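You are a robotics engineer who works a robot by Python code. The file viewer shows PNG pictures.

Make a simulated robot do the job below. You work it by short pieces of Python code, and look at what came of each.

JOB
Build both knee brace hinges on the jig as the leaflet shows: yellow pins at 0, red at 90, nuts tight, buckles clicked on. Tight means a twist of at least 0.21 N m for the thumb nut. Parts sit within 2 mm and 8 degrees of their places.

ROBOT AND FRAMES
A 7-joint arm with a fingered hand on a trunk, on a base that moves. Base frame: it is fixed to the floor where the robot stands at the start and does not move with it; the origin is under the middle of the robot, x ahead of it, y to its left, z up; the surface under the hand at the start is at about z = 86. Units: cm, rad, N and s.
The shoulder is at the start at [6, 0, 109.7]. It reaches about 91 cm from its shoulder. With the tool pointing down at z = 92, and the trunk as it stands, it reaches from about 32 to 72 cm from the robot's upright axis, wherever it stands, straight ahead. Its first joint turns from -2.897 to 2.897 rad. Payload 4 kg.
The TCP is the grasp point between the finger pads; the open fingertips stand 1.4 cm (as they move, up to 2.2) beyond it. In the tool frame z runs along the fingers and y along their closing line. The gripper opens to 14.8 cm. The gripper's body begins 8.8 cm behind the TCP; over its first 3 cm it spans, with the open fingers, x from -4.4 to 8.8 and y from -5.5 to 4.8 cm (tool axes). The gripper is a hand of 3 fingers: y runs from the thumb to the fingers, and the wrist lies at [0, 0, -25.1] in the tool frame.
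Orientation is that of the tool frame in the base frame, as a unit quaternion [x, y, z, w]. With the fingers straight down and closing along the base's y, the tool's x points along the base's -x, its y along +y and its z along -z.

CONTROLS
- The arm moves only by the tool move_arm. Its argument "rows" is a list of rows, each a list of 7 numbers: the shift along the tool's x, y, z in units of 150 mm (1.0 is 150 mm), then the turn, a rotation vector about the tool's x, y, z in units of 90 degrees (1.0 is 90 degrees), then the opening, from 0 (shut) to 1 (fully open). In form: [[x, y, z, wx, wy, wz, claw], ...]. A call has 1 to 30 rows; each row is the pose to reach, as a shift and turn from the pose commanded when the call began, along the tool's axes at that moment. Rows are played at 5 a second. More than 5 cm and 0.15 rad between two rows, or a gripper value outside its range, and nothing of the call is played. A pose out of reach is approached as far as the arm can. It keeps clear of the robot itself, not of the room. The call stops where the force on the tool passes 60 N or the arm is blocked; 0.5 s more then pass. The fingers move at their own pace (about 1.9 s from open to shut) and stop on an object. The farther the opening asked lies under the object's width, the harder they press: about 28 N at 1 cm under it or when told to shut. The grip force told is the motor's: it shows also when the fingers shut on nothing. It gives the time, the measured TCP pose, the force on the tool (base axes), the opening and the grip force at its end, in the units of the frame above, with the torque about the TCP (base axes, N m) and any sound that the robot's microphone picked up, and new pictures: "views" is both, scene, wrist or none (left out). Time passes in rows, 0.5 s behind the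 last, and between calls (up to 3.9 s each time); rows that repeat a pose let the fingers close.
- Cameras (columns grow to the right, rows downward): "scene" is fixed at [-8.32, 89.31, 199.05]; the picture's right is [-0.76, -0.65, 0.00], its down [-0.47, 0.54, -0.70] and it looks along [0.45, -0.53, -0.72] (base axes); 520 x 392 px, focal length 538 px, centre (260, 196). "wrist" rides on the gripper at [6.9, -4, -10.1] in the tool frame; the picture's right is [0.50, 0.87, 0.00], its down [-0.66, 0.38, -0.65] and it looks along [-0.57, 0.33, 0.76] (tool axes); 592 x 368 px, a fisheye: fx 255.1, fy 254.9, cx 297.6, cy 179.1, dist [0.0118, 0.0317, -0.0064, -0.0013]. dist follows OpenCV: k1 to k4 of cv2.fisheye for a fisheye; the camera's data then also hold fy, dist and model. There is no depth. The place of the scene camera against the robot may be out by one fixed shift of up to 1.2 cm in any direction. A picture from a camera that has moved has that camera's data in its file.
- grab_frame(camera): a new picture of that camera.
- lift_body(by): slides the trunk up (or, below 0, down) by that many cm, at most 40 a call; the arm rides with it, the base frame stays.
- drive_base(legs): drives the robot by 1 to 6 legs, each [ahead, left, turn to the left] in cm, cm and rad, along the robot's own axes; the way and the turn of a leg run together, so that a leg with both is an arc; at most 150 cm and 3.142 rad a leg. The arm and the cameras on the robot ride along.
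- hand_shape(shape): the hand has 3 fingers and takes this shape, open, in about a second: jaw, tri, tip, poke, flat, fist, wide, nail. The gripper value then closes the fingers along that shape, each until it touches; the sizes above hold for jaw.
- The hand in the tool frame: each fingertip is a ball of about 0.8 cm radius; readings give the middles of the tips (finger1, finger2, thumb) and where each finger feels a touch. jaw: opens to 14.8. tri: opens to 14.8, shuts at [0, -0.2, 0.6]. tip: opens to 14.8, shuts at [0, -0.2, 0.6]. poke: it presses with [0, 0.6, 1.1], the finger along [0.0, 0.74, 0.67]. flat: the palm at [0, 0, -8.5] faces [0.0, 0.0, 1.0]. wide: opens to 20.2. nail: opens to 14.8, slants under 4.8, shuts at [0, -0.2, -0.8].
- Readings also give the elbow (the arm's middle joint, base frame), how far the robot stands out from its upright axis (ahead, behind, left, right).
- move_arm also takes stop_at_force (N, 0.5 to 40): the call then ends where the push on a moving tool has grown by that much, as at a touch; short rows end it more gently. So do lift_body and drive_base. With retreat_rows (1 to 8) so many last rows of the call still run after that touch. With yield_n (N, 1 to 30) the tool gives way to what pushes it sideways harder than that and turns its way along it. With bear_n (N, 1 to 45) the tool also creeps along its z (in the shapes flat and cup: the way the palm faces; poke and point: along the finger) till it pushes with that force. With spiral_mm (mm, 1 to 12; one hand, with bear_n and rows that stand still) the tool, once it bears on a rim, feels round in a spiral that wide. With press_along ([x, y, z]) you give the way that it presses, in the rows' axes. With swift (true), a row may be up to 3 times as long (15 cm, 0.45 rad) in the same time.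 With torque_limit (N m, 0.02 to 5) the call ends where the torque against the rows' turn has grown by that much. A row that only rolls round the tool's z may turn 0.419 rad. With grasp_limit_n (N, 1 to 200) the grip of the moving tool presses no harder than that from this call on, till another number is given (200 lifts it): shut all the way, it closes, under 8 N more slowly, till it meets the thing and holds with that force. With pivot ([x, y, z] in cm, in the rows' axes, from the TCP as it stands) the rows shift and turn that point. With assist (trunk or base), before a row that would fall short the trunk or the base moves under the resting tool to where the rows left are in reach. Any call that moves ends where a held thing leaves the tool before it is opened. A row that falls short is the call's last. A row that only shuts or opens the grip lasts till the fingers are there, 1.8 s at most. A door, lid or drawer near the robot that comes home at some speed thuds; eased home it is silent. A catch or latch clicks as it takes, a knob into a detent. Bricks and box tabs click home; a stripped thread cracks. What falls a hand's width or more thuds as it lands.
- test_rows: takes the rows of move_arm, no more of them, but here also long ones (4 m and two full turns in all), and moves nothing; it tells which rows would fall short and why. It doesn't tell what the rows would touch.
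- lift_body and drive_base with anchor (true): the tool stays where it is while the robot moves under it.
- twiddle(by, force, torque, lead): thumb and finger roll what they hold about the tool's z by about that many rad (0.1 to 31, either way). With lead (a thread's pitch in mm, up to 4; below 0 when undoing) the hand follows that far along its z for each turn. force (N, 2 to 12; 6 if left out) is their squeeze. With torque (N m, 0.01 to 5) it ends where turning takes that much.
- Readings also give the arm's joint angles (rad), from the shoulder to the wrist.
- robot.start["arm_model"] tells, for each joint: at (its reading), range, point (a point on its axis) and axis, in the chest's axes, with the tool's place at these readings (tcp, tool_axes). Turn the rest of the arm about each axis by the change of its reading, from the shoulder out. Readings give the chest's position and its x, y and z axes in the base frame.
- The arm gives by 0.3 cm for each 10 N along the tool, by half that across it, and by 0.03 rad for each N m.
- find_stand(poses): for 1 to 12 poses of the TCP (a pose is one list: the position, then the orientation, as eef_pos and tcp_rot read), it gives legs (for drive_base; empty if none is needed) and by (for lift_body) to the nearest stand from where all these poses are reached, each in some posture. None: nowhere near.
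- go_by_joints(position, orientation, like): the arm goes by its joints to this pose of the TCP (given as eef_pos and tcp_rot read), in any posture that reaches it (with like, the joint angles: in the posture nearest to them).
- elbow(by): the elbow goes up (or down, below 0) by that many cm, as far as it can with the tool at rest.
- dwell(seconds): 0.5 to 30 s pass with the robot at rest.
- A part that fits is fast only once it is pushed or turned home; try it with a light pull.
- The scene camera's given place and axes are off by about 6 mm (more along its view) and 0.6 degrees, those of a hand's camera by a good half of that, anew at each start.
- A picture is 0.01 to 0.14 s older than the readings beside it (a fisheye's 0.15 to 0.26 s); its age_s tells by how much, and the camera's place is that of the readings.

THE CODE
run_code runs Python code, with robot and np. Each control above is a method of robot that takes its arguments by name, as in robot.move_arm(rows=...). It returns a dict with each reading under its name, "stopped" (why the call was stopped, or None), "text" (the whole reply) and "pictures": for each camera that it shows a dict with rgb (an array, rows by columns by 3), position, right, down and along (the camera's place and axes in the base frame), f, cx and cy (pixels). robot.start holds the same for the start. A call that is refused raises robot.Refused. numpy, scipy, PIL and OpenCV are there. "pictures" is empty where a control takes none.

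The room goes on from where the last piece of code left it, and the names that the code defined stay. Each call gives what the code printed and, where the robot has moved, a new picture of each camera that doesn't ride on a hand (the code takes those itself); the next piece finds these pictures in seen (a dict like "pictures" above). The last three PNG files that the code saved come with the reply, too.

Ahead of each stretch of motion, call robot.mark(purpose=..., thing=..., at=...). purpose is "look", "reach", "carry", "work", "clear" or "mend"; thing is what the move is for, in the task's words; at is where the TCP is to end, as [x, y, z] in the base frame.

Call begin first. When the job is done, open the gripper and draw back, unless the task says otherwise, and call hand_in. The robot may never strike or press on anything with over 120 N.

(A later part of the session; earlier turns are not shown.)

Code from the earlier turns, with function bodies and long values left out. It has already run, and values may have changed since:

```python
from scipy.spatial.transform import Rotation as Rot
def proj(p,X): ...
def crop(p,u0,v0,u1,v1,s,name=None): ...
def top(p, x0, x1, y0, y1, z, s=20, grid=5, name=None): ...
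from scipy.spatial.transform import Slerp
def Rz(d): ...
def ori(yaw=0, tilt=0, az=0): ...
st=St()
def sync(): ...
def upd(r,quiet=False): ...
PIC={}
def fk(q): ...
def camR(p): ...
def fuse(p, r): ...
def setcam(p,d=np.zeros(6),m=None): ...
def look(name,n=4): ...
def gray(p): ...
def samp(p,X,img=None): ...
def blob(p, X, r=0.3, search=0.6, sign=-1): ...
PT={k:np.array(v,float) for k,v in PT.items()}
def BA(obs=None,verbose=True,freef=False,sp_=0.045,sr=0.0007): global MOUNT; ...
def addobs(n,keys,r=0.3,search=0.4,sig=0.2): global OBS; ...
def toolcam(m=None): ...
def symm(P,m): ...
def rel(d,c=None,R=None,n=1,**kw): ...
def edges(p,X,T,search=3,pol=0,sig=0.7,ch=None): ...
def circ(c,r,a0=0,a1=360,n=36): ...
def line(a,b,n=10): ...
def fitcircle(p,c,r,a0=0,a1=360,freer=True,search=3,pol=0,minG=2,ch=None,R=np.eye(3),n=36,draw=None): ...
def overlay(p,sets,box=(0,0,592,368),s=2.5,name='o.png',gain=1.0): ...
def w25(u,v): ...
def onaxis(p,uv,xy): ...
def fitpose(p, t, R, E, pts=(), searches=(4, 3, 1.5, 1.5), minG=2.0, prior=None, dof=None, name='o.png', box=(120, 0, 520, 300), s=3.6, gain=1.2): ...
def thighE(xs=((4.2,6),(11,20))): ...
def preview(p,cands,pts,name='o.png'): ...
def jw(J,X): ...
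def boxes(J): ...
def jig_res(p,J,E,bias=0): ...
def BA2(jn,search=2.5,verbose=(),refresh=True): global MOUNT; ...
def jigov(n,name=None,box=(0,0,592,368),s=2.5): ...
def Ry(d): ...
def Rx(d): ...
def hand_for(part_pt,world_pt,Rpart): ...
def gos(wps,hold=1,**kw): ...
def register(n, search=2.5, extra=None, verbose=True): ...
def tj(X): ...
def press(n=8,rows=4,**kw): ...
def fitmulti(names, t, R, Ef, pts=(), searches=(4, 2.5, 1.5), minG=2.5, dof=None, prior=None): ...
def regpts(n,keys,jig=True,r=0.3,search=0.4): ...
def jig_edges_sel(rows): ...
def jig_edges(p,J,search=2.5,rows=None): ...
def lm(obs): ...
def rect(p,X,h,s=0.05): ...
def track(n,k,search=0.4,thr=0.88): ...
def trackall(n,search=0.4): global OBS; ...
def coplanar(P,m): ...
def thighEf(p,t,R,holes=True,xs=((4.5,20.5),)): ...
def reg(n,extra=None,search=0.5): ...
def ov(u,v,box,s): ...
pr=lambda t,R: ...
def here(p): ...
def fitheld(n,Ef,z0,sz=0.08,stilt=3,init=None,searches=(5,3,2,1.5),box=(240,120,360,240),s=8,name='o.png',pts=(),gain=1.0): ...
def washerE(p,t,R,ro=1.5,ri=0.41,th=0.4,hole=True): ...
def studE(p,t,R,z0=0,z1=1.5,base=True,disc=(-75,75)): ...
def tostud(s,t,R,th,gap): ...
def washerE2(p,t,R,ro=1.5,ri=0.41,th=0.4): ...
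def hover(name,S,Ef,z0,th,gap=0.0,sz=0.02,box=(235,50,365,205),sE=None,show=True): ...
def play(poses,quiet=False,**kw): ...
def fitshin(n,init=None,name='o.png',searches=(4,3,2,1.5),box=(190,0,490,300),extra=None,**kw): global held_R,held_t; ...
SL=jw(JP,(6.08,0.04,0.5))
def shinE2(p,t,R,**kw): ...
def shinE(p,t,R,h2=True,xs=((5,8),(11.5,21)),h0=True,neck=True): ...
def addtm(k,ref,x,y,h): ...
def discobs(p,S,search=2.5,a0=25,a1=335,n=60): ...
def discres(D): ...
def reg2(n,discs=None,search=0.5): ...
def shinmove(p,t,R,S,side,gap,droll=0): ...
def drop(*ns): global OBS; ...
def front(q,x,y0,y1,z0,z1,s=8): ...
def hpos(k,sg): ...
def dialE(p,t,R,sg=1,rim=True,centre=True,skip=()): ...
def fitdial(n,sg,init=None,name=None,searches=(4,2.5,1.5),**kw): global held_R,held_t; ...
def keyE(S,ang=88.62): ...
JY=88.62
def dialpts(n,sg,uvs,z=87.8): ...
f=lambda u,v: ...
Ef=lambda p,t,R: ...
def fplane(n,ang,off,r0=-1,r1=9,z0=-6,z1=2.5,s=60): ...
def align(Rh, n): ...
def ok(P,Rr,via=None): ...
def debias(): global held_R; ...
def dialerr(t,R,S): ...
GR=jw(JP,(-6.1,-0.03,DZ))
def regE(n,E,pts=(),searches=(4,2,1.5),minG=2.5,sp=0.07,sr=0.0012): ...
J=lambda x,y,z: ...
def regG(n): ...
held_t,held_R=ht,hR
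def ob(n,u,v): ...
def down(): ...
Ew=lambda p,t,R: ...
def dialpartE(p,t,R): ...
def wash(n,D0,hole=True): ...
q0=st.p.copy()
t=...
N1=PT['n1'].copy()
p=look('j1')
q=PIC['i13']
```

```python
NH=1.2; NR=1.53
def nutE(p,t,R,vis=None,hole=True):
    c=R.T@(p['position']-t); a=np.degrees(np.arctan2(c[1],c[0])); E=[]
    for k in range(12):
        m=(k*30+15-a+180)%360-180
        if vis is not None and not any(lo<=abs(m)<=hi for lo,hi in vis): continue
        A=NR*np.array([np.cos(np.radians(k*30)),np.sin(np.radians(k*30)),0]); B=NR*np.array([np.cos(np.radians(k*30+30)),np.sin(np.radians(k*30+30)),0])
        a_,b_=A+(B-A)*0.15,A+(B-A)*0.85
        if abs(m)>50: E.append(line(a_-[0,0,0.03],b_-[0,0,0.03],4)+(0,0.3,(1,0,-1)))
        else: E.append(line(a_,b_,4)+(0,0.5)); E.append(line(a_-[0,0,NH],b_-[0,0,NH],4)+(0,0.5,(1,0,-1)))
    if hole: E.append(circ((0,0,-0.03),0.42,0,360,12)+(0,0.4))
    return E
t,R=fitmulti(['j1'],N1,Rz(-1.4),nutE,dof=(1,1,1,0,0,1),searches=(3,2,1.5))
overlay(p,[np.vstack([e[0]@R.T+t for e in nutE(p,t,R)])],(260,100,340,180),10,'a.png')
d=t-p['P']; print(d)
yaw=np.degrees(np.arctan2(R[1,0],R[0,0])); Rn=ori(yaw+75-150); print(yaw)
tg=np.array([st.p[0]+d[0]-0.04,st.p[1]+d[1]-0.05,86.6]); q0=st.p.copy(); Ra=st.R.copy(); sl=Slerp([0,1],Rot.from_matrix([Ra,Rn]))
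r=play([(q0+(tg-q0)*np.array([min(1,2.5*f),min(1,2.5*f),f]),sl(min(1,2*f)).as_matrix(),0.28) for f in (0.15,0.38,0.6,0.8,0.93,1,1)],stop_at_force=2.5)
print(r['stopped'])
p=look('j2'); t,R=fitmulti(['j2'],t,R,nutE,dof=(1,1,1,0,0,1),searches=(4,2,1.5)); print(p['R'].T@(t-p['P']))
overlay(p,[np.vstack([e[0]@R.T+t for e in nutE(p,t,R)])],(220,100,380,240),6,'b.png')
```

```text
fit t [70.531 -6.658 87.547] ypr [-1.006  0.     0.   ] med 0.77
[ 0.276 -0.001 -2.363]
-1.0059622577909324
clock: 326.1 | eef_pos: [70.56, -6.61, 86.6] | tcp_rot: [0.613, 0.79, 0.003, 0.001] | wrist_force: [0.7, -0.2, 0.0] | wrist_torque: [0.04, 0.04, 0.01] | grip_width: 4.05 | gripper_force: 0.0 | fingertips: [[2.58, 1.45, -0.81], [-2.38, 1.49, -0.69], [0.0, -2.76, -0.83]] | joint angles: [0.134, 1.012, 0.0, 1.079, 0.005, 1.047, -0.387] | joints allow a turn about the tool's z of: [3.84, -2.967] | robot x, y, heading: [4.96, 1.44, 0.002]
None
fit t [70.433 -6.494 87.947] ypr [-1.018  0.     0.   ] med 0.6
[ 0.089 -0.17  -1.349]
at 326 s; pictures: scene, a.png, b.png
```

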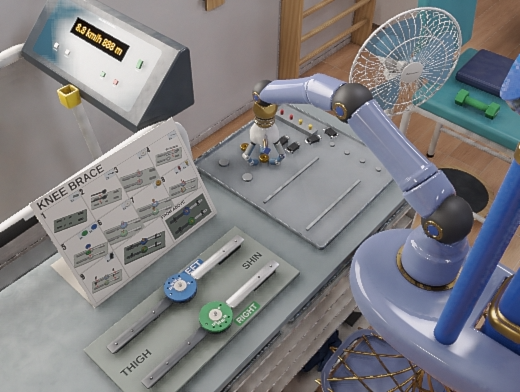

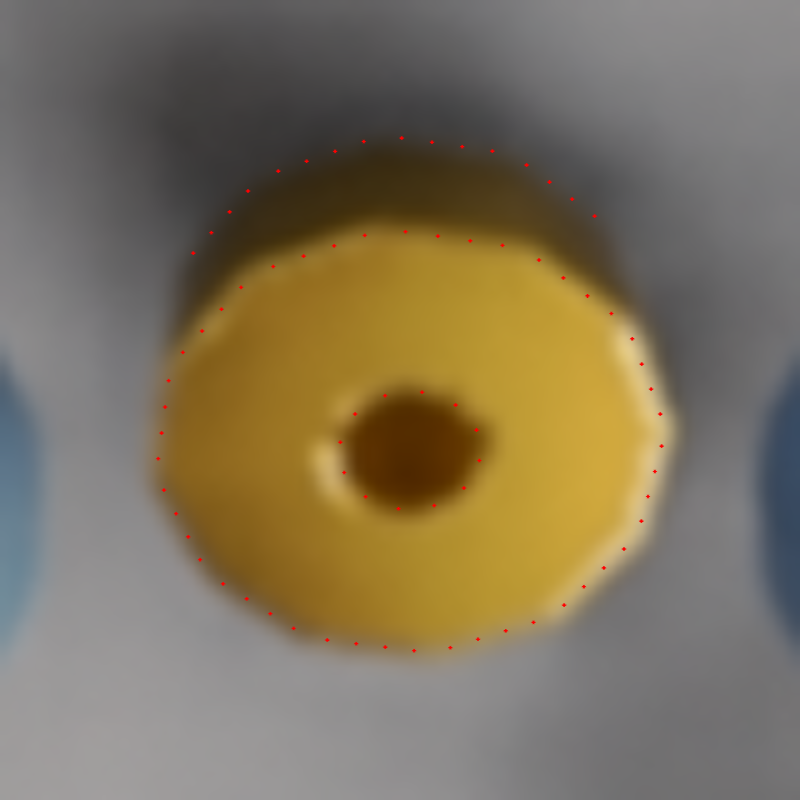

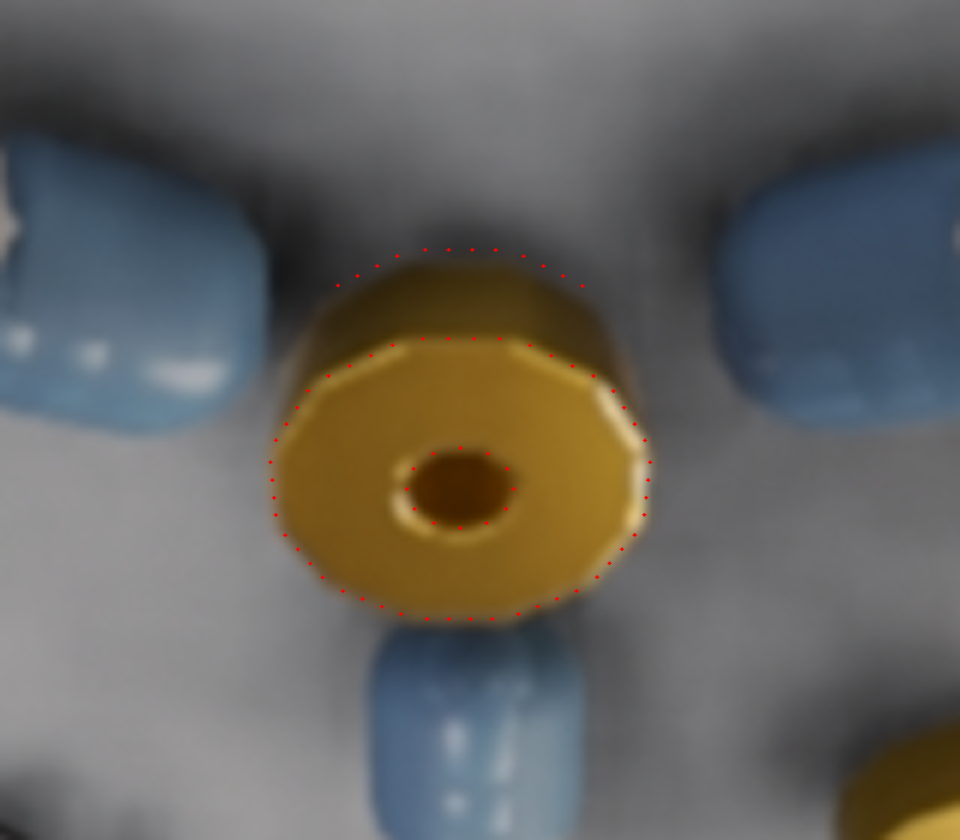

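```python
NH=1.0
q0=st.p+p['R']@np.array([0.05,-0.1,0])
r=play([(q0,st.R,0.28)]+[(q0,st.R,0)]*7,grasp_limit_n=6)
robot.mark(purpose='carry',thing='thumb nut',at=list(SL+[0,0,3.0]))
r=play([(q0+[0,0,z],st.R,0) for z in (0.3,0.8,1.5,2.1,2.4,2.4)])
p=look('j3')
def fitnut(n,z0=-1.28,sz=0.1,name='o.png',init=None):
    global held_t,held_R
    p=PIC[n]; t,R=(p['P']+p['R']@held_t,p['R']@held_R) if init is None else init
    Ef=lambda p,t,R:nutE(p,t,R,vis=[(0,35),(85,160)])
    pr=lambda t,R:[((p['R'].T@(t-p['P']))[2]-z0)/sz,(p['R'].T@R[:,2])[0]/np.radians(2),(p['R'].T@R[:,2])[1]/np.radians(2)]
    t,R=fitmulti([n],t,R,Ef,searches=(4,2.5,1.5),prior=pr)
    held_t=p['R'].T@(t-p['P']); held_R=p['R'].T@R; print('in tool',held_t,'axis',held_R[:,2])
    if name: overlay(p,[np.vstack([e[0]@R.T+t for e in Ef(p,t,R)])],(220,80,380,240),6,name)
    return t,R
t,R=fitnut('j3',init=(p['P']+p['R']@np.array([0,-0.05,-1.28]),R))
```

```text
clock: 328.6 | eef_pos: [70.42, -6.52, 86.53] | tcp_rot: [0.613, 0.79, 0.003, 0.001] | wrist_force: [0.2, -0.3, 0.7] | mean force: [0.12, -0.29, -0.05] | wrist_torque: [-0.01, 0.03, 0.02] | grip_width: 2.6 | gripper_force: 5.7 | fingertips: [[1.73, 0.96, -0.91], [-1.71, 1.01, -0.91], [0.03, -2.09, -0.95]] | touch: [[1.18, 0.75, -0.93], [-1.23, 0.68, -0.82], [-0.01, -1.43, -0.92]] | joint angles: [0.134, 1.009, 0.0, 1.087, 0.005, 1.042, -0.387] | joints allow a turn about the tool's z of: [3.84, -2.967] | robot x, y, heading: [4.96, 1.44, 0.002]
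clock: 330.2 | eef_pos: [70.39, -6.53, 88.96] | tcp_rot: [0.613, 0.79, 0.003, 0.001] | wrist_force: [0.5, 0.3, -1.1] | wrist_torque: [0.03, 0.0, 0.0] | grip_width: 2.55 | gripper_force: 6.5 | fingertips: [[1.85, 0.88, -0.85], [-1.71, 1.01, -0.91], [-0.06, -2.06, -0.77]] | touch: [[1.35, 0.57, -0.72], [-1.19, 0.74, -0.75], [-0.04, -1.56, -0.84]] | joint angles: [0.134, 0.97, 0.002, 1.082, 0.005, 1.086, -0.387] | joints allow a turn about the tool's z of: [3.84, -2.967] | robot x, y, heading: [4.97, 1.44, 0.002]
fit t [70.474 -6.49  90.258] ypr [-0.304 -1.594 -0.892] med 0.34
in tool [-0.022  0.031 -1.293] axis [ 0.025 -0.018 -1.   ]
at 330 s; pictures: scene, o.png
```

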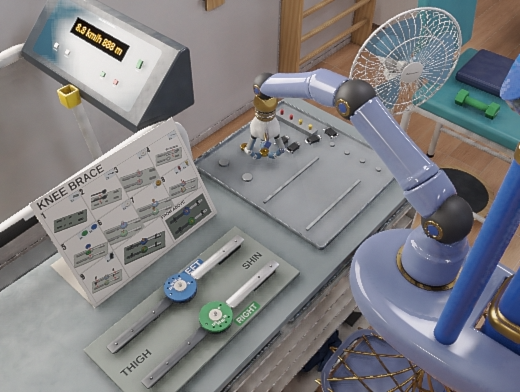

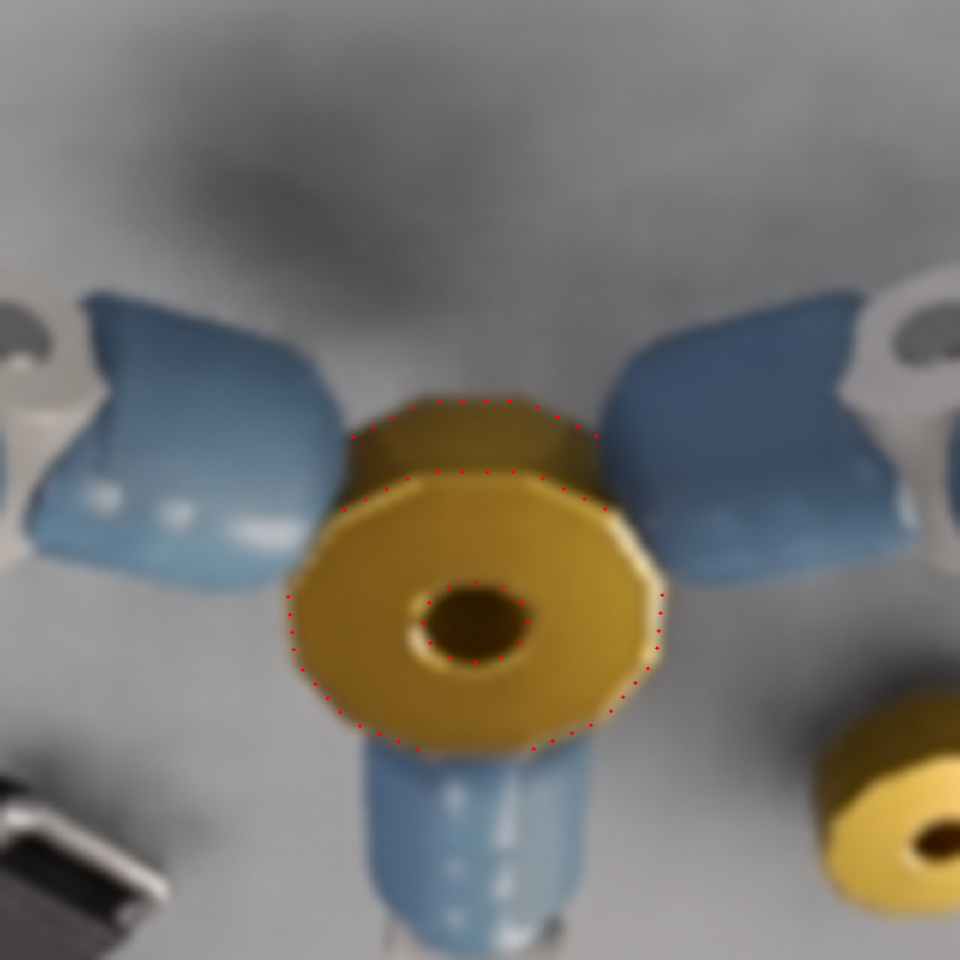

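```python
SL2=J(6.05,-0.06,0.5); SR2=J(-6.04,-0.05,0.5); BL=SL2+[0,0,1.53]; GR=SR2+[0,0,1.53]
Rn=ori(-70)
Pn=SL2+[0,0,2.8+0.6]
wps=[(np.array([59,12,94.5]),Rn,0,3.5),(Pn+[0.5,-3,1.2],Rn,0,4),(Pn,Rn,0,1.0)]
r=gos(wps,hold=2,smooth=0.8)
def nutlook(n,D0):
    p=look(n); reg(n); t,R=fitnut(n,name=None)
    s,_=fitmulti([n],D0,Rz(JY),dialpartE,searches=(3,2,1.5),dof=(1,1,0,0,0,0)); S=np.array([s[0],s[1],SL[2]])
    b=t+1.3*p['R'][:,2]*0.5-1.3*R[:,2]*0.5; d=S+[0,0,2.8]-b; print('stud',tj(s),'move',d,'nut top',tj(t))
    overlay(p,[np.vstack([e[0]@Rz(JY).T+s for e in dialpartE(p,s,Rz(JY))]+[circ(S+[0,0,1.93],1.51,n=30)[0]]),np.vstack([e[0]@R.T+t for e in nutE(p,t,R)])],(200,40,400,230),5.5,'a.png')
    return p,s,d
if not r['stopped']: p,s,d=nutlook('j4',BL)
```

```text
clock: 334.7 | eef_pos: [53.32, 44.99, 92.93] | tcp_rot: [0.571, 0.821, 0.002, -0.001] | wrist_force: [0.2, 0.1, 0.0] | mean force: [-0.29, -0.16, -0.49] | wrist_torque: [0.0, -0.03, 0.01] | grip_width: 2.51 | gripper_force: 5.4 | fingertips: [[1.85, 0.88, -0.85], [-1.7, 0.85, -0.93], [-0.06, -2.06, -0.77]] | touch: [[1.29, 0.59, -0.82], [-1.14, 0.62, -0.88], [0.02, -1.59, -0.81]] | joint angles: [-0.757, 0.942, 0.082, 1.011, -0.072, 1.183, 0.476] | joints allow a turn about the tool's z of: [2.793, -3.84] | robot x, y, heading: [4.96, 1.44, 0.002]
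reg j4 0 [-0.076 -0.049 -0.091] [0.153 0.032 0.048] sd [0.018 0.018 0.021] med 0.16 cmd-act [ 0.294  0.134 -0.054]
{'jN': 0.05, 'jl2': 0.12, 'jl3': 0.16, 'jl4': 0.19, 'jr2': 0.12, 'jr3': 0.07, 'jr4': 0.03, 'js0': 0.06, 'js1': 0.13}
fit t [53.292 44.945 94.155] ypr [ 5.17  -1.614 -0.605] med 0.59
in tool [-0.06   0.032 -1.28 ] axis [ 0.021 -0.02  -1.   ]
fit t [53.54  45.145 90.951] ypr [88.62  0.    0.  ] med 0.35
stud [ 6.051 -0.046  2.03 ] move [ 0.227  0.202 -0.635] nut top [ 5.808 -0.252  5.235]
at 335 s; pictures: scene, a.png
```

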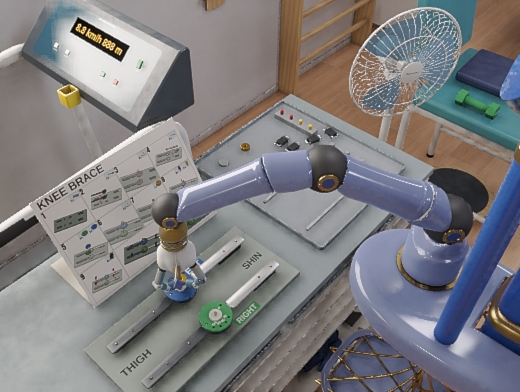

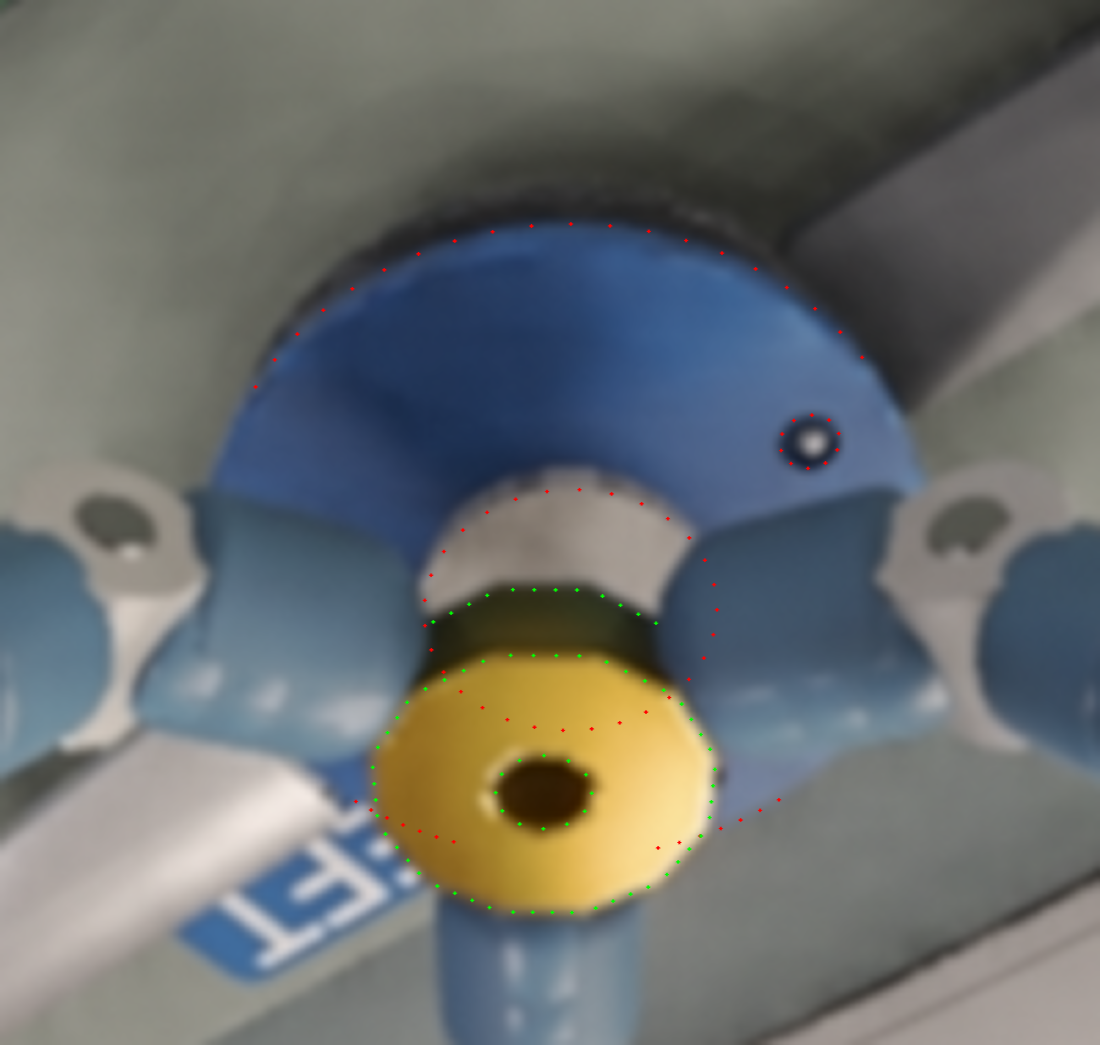

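```python
q0=st.p+[d[0]*0.85,d[1]*0.9,0]
r=play([(q0+[0,0,-z],st.R,0) for z in (0.2,0.38,0.38,0.38)],stop_at_force=2)
p,s,d=nutlook('j5',BL)
```

```text
clock: 335.7 | eef_pos: [53.41, 45.19, 92.57] | tcp_rot: [0.571, 0.821, 0.002, -0.001] | wrist_force: [0.0, 0.2, -0.5] | mean force: [0.27, 0.04, -0.82] | wrist_torque: [0.01, 0.0, -0.01] | grip_width: 2.55 | gripper_force: 6.0 | fingertips: [[1.79, 0.83, -0.92], [-1.79, 0.95, -0.87], [0.02, -2.22, -0.8]] | touch: [[1.19, 0.62, -0.9], [-1.37, 0.58, -0.72], [0.03, -1.58, -0.76]] | joint angles: [-0.757, 0.956, 0.082, 0.993, -0.072, 1.187, 0.475] | joints allow a turn about the tool's z of: [2.793, -3.84] | robot x, y, heading: [4.97, 1.44, 0.002]
reg j5 0 [ 0.029 -0.053 -0.024] [ 0.127 -0.25   0.065] sd [0.017 0.018 0.02 ] med 0.22 cmd-act [ 0.286  0.184 -0.175]
{'jN': 0.06, 'jHI': 0.1, 'jl2': 0.09, 'jl3': 0.18, 'jl4': 0.02, 'jm4': 3.46, 'jr2': 0.17, 'jr3': 0.07, 'jr4': 0.08, 'js0': 0.08, 'js1': 0.04, 'js2': 0.04}
fit t [53.514 44.987 93.873] ypr [ 5.223 -2.175  1.903] med 0.56
in tool [-0.152  0.022 -1.258] axis [-0.018 -0.04  -0.999]
fit t [53.541 45.14  90.951] ypr [88.62  0.    0.  ] med 0.36
stud [ 6.053 -0.05   2.03 ] move [ 0.002  0.127 -0.353] nut top [ 6.029 -0.204  4.953]
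at 336 s; pictures: scene, a.png
```

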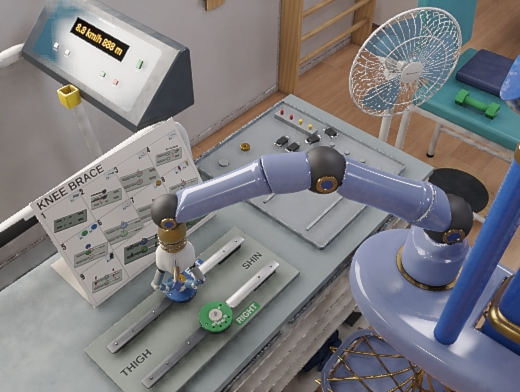

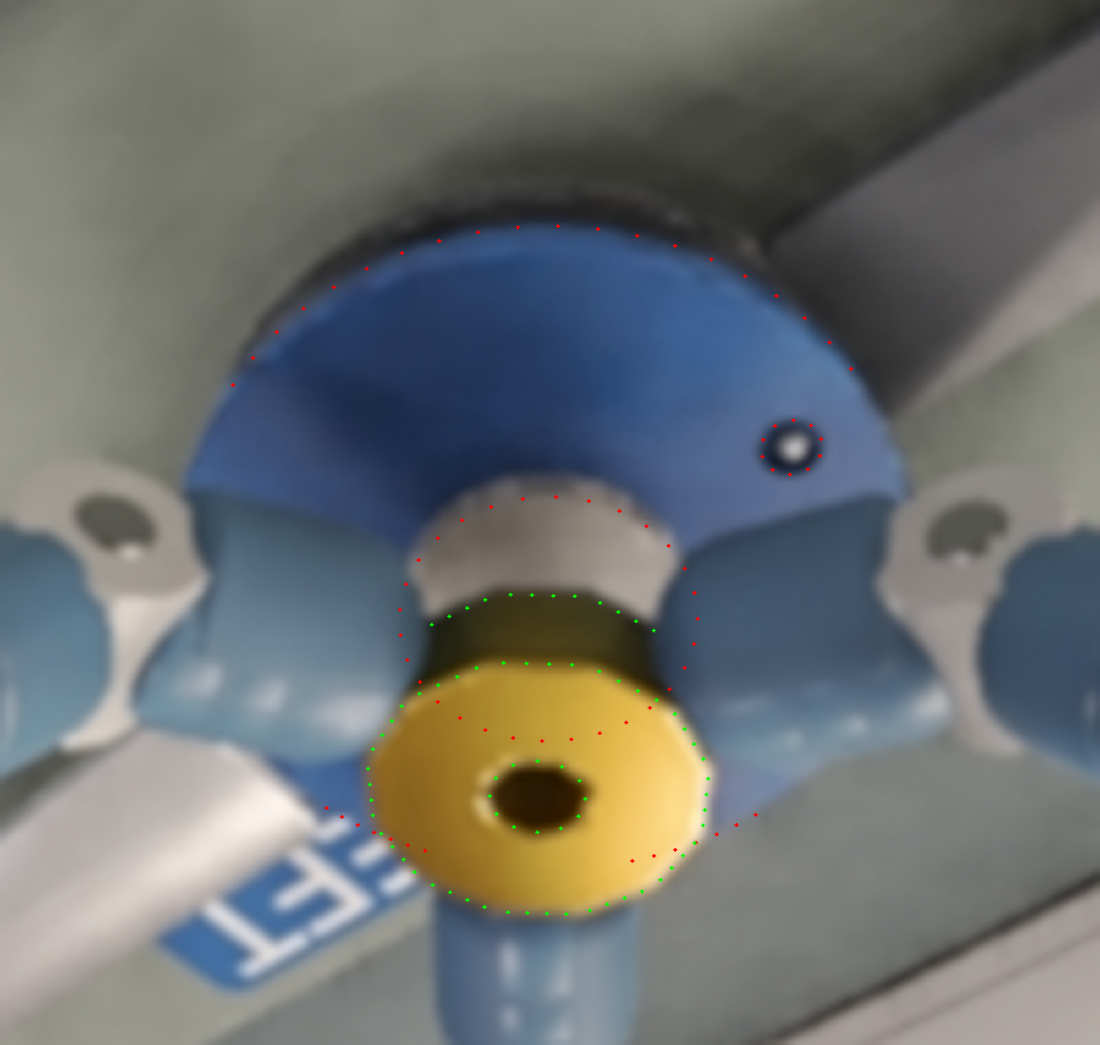

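```python
q0=st.p+[0.0,0.1,0]
r=play([(q0+[0,0,-z],st.R,0) for z in (0.05,0.15,0.28,0.4,0.52,0.64,0.76,0.88,1.0,1.0)],stop_at_force=2)
p,s,d=nutlook('j6',BL)
```

```text
clock: 337.6 | eef_pos: [53.47, 45.58, 92.25] | tcp_rot: [0.571, 0.821, 0.002, -0.001] | wrist_force: [-0.1, -0.4, 1.0] | wrist_torque: [0.02, 0.04, 0.01] | grip_width: 2.55 | gripper_force: 6.3 | fingertips: [[1.79, 0.95, -0.78], [-1.65, 0.9, -0.88], [0.07, -2.1, -0.83]] | touch: [[1.28, 0.58, -0.92], [-1.22, 0.58, -0.88], [-0.03, -1.58, -0.84]] | joint angles: [-0.761, 0.97, 0.082, 0.981, -0.072, 1.185, 0.478] | joints allow a turn about the tool's z of: [2.793, -3.84] | robot x, y, heading: [4.97, 1.44, 0.002] | stopped in row 7: the force on the tool changed by as much as was asked; the commanded pose now lies on the row's line, as far along as the tool got
reg j6 0 [ 0.    -0.155 -0.036] [ 0.013 -0.319 -0.302] sd [0.018 0.02  0.021] med 0.17 cmd-act [0.243 0.044 0.08 ]
{'jN': 0.02, 'jHI': 0.06, 'jl2': 0.08, 'jl3': 0.05, 'jl4': 0.08, 'jm4': 4.22, 'jr3': 0.12, 'jr4': 0.08, 'js1': 0.02, 'js2': 0.11}
fit t [53.534 45.305 93.462] ypr [ 7.072 -2.589 -0.245] med 0.54
in tool [-0.069  0.028 -1.292] axis [ 0.019 -0.038 -0.999]
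fit t [53.544 45.135 90.951] ypr [88.62  0.    0.  ] med 0.41
stud [ 6.056 -0.055  2.03 ] move [-0.022 -0.175  0.058] nut top [6.042 0.115 4.541]
at 338 s; pictures: scene, a.png
```

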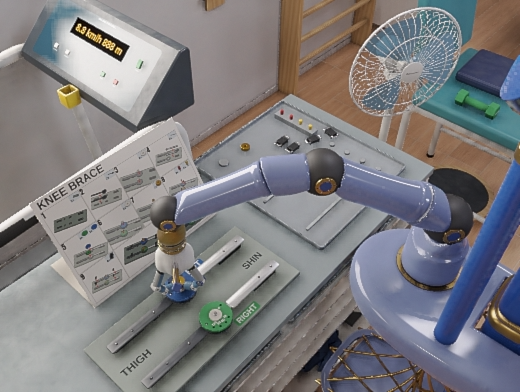

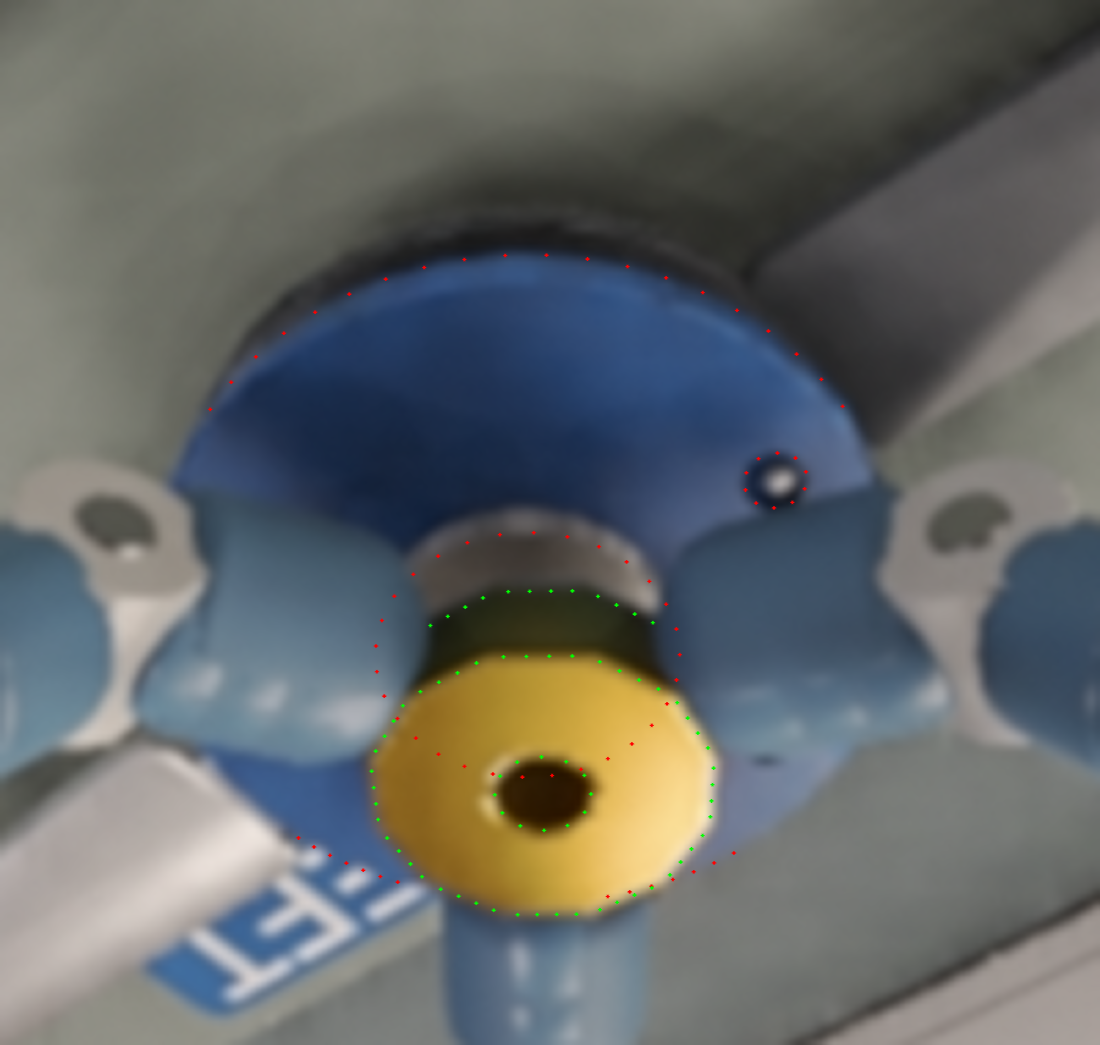

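```python
q0=st.p.copy()
r=play([(q0+np.array([0,y,0]),st.R,0) for y in (-0.05,-0.1,-0.14,-0.15,-0.15,-0.15,-0.15)],bear_n=2)
p,s,d=nutlook('j7',BL)
```

```text
clock: 339.3 | eef_pos: [53.55, 45.29, 92.1] | tcp_rot: [0.571, 0.821, 0.002, -0.001] | wrist_force: [0.5, 0.2, 1.8] | mean force: [-0.24, -0.13, 1.88] | wrist_torque: [-0.04, 0.01, 0.0] | grip_width: 2.57 | gripper_force: 6.0 | fingertips: [[1.79, 0.95, -0.78], [-1.65, 0.9, -0.88], [0.07, -2.1, -0.83]] | touch: [[1.31, 0.64, -0.88], [-1.2, 0.6, -0.97], [-0.06, -1.65, -0.91]] | joint angles: [-0.757, 0.967, 0.082, 0.988, -0.072, 1.182, 0.475] | joints allow a turn about the tool's z of: [2.793, -3.84] | robot x, y, heading: [4.97, 1.43, 0.002]
reg j7 0 [-0.014 -0.101 -0.031] [ 0.008 -0.25  -0.288] sd [0.018 0.019 0.021] med 0.18 cmd-act [ 0.023  0.079 -0.017]
{'jN': 0.02, 'jHI': 0.06, 'jl2': 0.06, 'jl3': 0.03, 'jl4': 0.07, 'jm4': 4.24, 'jr3': 0.1, 'jr4': 0.07, 'js1': 0.01, 'js2': 0.12}
fit t [53.538 45.157 93.445] ypr [ 6.217 -3.118 -1.495] med 0.6
in tool [-0.049 -0.003 -1.329] axis [ 0.042 -0.042 -0.998]
fit t [53.543 45.131 90.951] ypr [88.62  0.    0.  ] med 0.39
stud [ 6.054 -0.059  2.03 ] move [-0.034 -0.016  0.074] nut top [ 6.048 -0.033  4.525]
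at 339 s; pictures: scene, a.png
```

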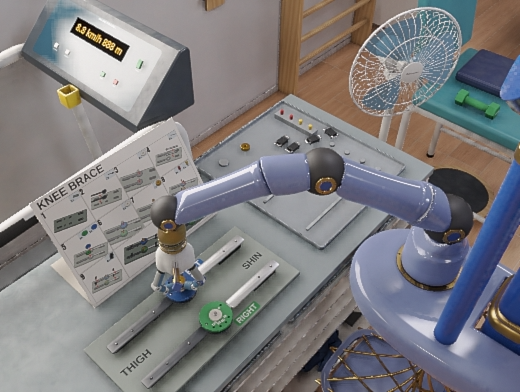

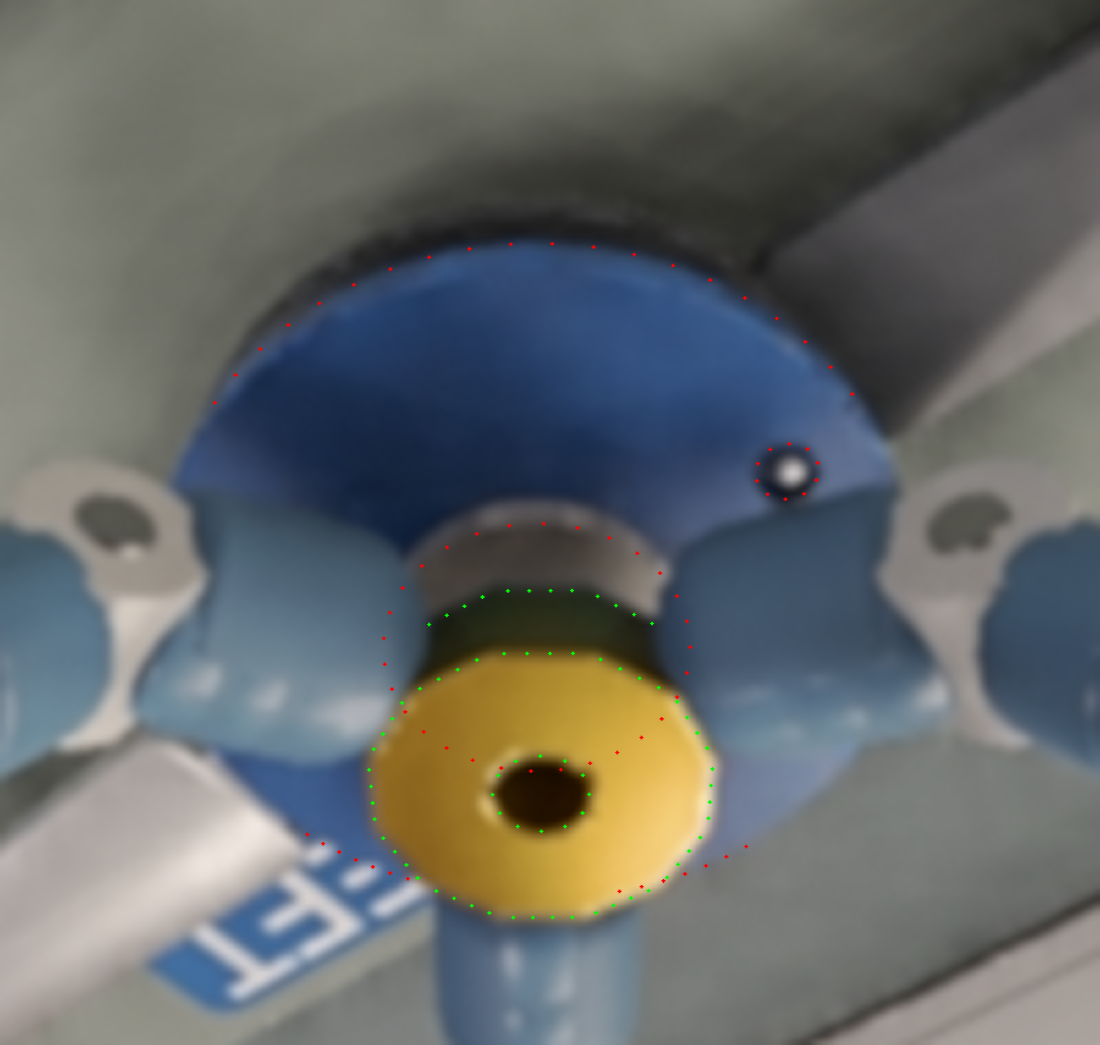

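```python
robot.mark(purpose='work',thing='thumb nut',at=list(SL2+[0,0,2.0]))
q0=st.p.copy(); Ra=st.R.copy()
angs=[0.1,0.3,0.6,0.9,1.2,1.5,1.8,2.1,2.35,2.5,2.55]
r=play([(q0,Ra@Rz(np.degrees(a)),0) for a in angs],bear_n=3,torque_limit=0.15); print(r['text'][-400:])
p=look('j8'); reg('j8'); t,R=fitnut('j8',name=None); print(tj(t))
overlay(p,[circ(BL,3.875)[0],np.vstack([e[0]@R.T+t for e in nutE(p,t,R)])],(200,40,400,230),5.5,'a.png')
```

```text
clock: 341.9 | eef_pos: [53.39, 45.18, 91.65] | tcp_rot: [0.951, -0.309, 0.002, -0.005] | wrist_force: [0.0, -1.4, 2.4] | wrist_torque: [0.01, 0.0, 0.03] | grip_width: 2.41 | gripper_force: 6.1 | fingertips: [[1.71, 0.89, -0.93], [-1.59, 0.87, -0.93], [-0.03, -2.01, -0.94]] | touch: [[1.3, 0.68, -0.92], [-1.23, 0.75, -0.87], [-0.06, -1.48, -0.93]] | joint angles: [-0.988, 0.998, -0.412, 1.007, 0.374, 1.19, 2.815] | joints allow a turn about the tool's z of: [0.349, -6.283] | robot x, y, heading: [4.97, 1.44, 0.002]
3]]
joint angles: [-0.988, 0.998, -0.412, 1.007, 0.374, 1.19, 2.815]
elbow: [28.43, 26.04, 125.37]
joints allow a turn about the tool's z of: [0.349, -6.283]
trunk travel left (down, up): [-53.3, 5.7]
robot x, y, heading: [4.97, 1.44, 0.002]
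stands out: [59.6, 33.2, 50.1, 29.4]
chest position: [4.65, 1.37, 109.86]
chest axes: [[1.0, 0.0007, 0.0001], [-0.0007, 1.0, 0.0001], [-0.0001, -0.0001, 1.0]]
reg j8 0 [ 0.019  0.105 -0.024] [ 0.084 -0.036 25.963] sd [0.027 0.021 0.039] med 0.31 cmd-act [-0.065 -0.139  0.003]
{'jL': 0.24, 'jFT': 0.17, 'jEF': 0.13, 'jl0': 1.09, 'jm0': 0.12, 'jl1': 0.12, 'jm1': 0.12, 'jl2': 0.1, 'jm2': 0.31, 'jl3': 0.03, 'jm3': 0.41, 'jl4': 0.22, 'jm4': 0.26}
fit t [53.375 45.269 93.056] ypr [-137.236   -0.764   -1.177] med 0.64
in tool [-0.038  0.07  -1.409] axis [ 0.023 -0.021 -1.   ]
[5.883 0.074 4.135]
at 342 s; pictures: scene, a.png
```

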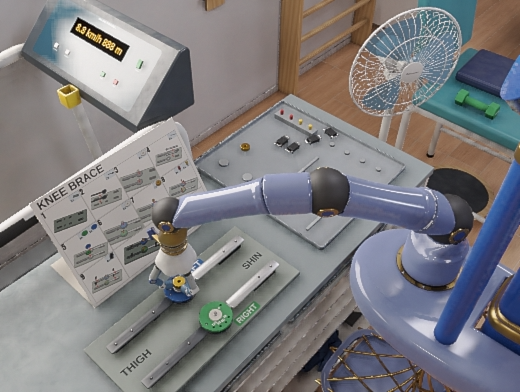

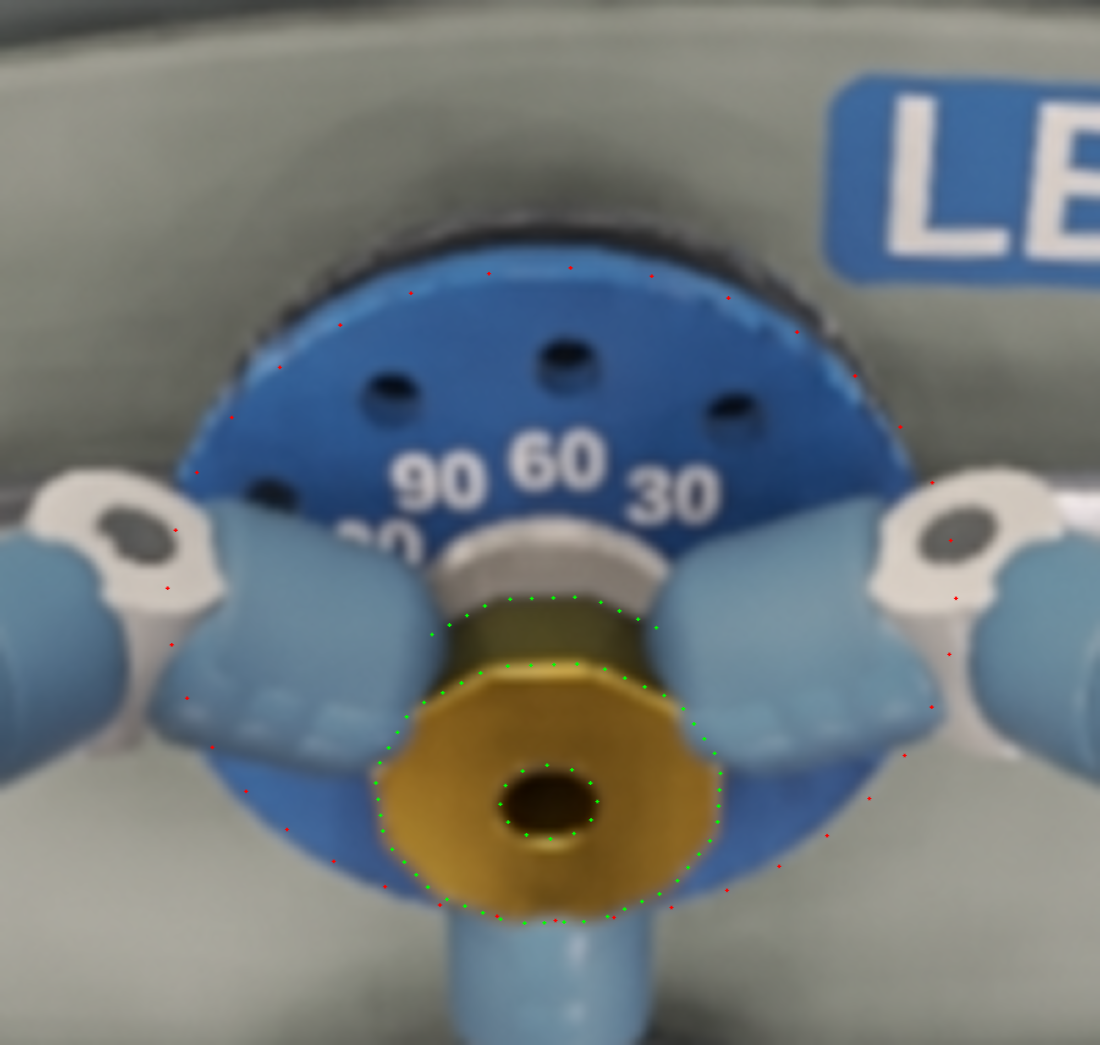

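```python
r=upd(robot.twiddle(by=14,force=7,torque=0.3,lead=1.25)); print(r['text']); sync(); st.c=r['grip_width']/14.8
p=look('j9'); reg('j9'); crop(p,200,40,400,230,5.5,'a.png');
```

```text
clock: 397.8 | eef_pos: [53.46, 45.19, 91.23] | tcp_rot: [0.861, 0.509, 0.0, -0.003] | wrist_force: [1.2, 0.0, 0.7] | mean force: [0.11, -0.04, -0.01] | wrist_torque: [0.03, -0.03, 0.0] | grip_width: 3.25 | gripper_force: 0.1 | fingertips: [[2.05, 1.17, -0.79], [-2.11, 1.24, -0.82], [0.12, -2.53, -0.83]] | joint angles: [-0.829, 0.976, -0.073, 1.002, 0.072, 1.162, 1.264] | robot x, y, heading: [4.97, 1.44, 0.002] | fingers rolled: 13.998 | strokes: 6
clock: 397.8
eef_pos: [53.46, 45.19, 91.23]
tcp_rot: [0.861, 0.509, 0.0, -0.003]
wrist_force: [1.2, 0.0, 0.7]
mean force: [0.11, -0.04, -0.01]
wrist_torque: [0.03, -0.03, 0.0]
grip_width: 3.25
gripper_force: 0.1
shape: nail
fingertips: [[2.05, 1.17, -0.79], [-2.11, 1.24, -0.82], [0.12, -2.53, -0.83]]
joint angles: [-0.829, 0.976, -0.073, 1.002, 0.072, 1.162, 1.264]
elbow: [31.13, 23.49, 125.82]
trunk travel left (down, up): [-53.3, 5.7]
robot x, y, heading: [4.97, 1.44, 0.002]
stands out: [55.7, 33.2, 54.5, 29.4]
chest position: [4.67, 1.4, 109.86]
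chest axes: [[1.0, 0.0007, -0.0001], [-0.0007, 1.0, -0.0002], [0.0001, 0.0002, 1.0]]
fingers rolled: 13.998
strokes: 6
reg j9 0 [-0.078 -0.066 -0.066] [0.101 0.039 0.118] sd [0.018 0.048 0.04 ] med 0.31 cmd-act [0.108 0.069 0.084]
{'jS': 0.14, 'jFT': 0.13, 'jl2': 0.21, 'jl3': 0.09, 'jm3': 0.12, 'jl4': 0.11, 'jm4': 0.12, 'js3': 0.12}
at 398 s; pictures: scene, a.png
```

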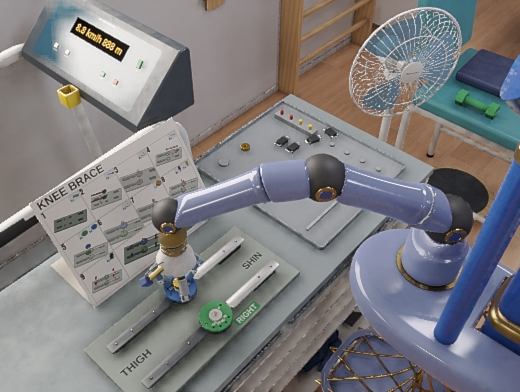

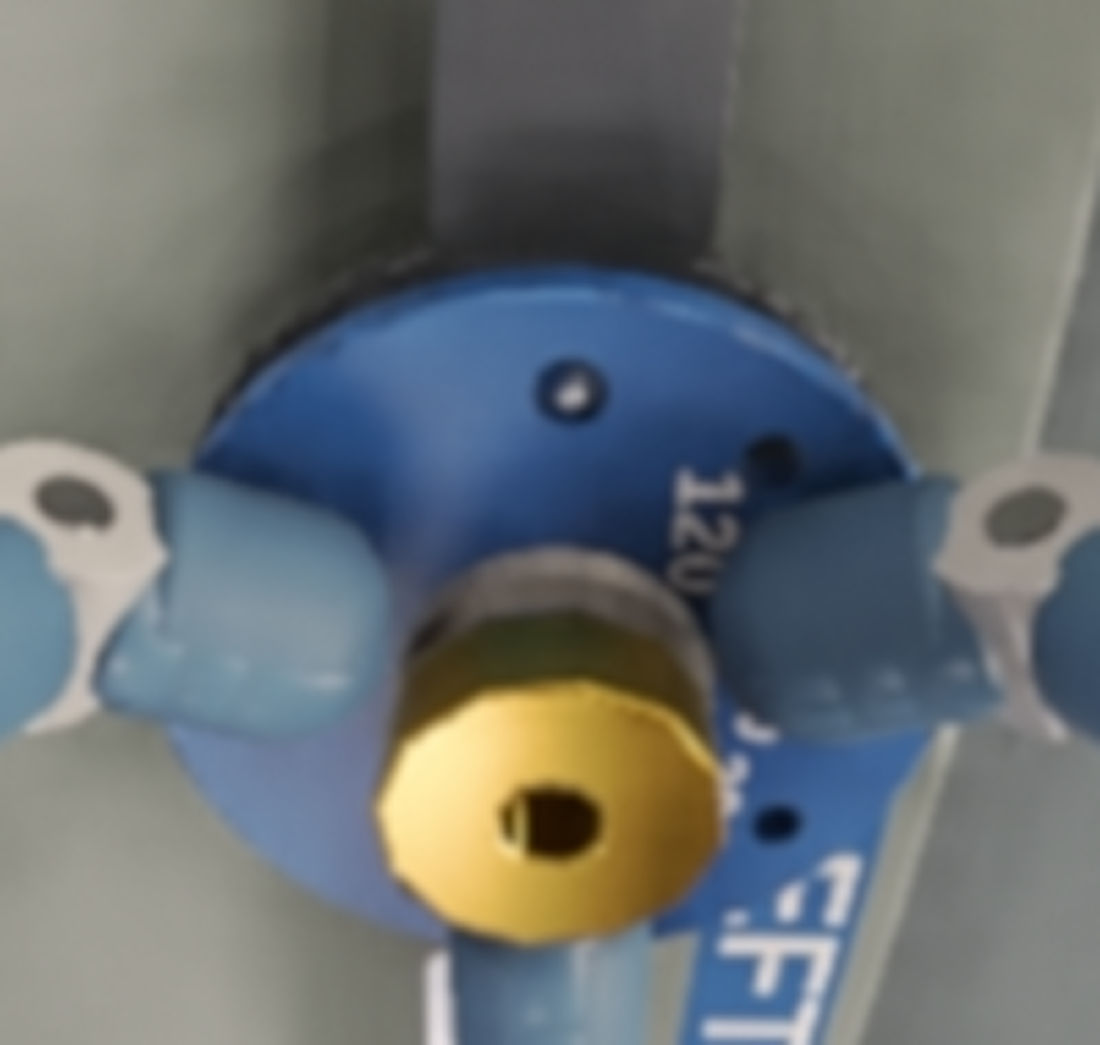

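```python
def nutz(n,D0,z0,show='a.png'):
    p=PIC[n]
    s,_=fitmulti([n],D0,Rz(JY),lambda p,t,R:dialpartE(p,t,R)[:1]+dialpartE(p,t,R)[-1:],searches=(3,2,1.5),dof=(1,1,0,0,0,0))
    best=None
    Ef=lambda p,t,R:nutE(p,t,R,vis=[(0,35),(85,180)])
    pr=lambda t,R:[(t[0]-s[0])/0.03,(t[1]-s[1])/0.03]
    t=np.array([s[0],s[1],J(0,0,z0)[2]])
    uv,w=blob(p,t,0.35,0.7); t=onaxis(p,uv,s[:2]); t=t[0] if isinstance(t,tuple) else t; t=np.array([s[0],s[1],float(np.ravel(t)[-1])])
    sc=[]
    for a in range(0,30,3):
        E=Ef(p,t,Rz(a)); res=[]
        for e in E[:-1]:
            X=e[0]@Rz(a).T+t; uv_,nn,w=edges(p,X,e[1]@Rz(a).T,2.5,0,ch=e[4] if len(e)>4 else None); res+=list(np.minimum(np.abs(((proj(p,X)-uv_)*nn).sum(1)),1.5))
        sc.append((np.mean(res),a))
    t,R=fitmulti([n],t,Rz(min(sc)[1]),Ef,searches=(3,2,1.5),dof=(1,1,1,0,0,1),prior=pr)
    print('nut top',tj(t),'dial',tj(s),'in tool',p['R'].T@(t-p['P']))
    if show: overlay(p,[np.vstack([circ(s,3.875)[0],circ(s+[0,0,0.4],1.51)[0]]),np.vstack([e[0]@R.T+t for e in Ef(p,t,R)])],(200,40,400,230),5.5,show)
    return t,R
t,R=nutz('j9',BL,3.9)
```

```text
fit t [53.447 45.188 90.951] ypr [88.62  0.    0.  ] med 0.21
fit t [53.411 45.048 92.824] ypr [24.228  0.     0.   ] med 0.47
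nut top [ 5.925 -0.146  3.903] dial [ 5.957 -0.005  2.03 ] in tool [-0.03   0.08  -1.678]
at 398 s; pictures: a.png
```

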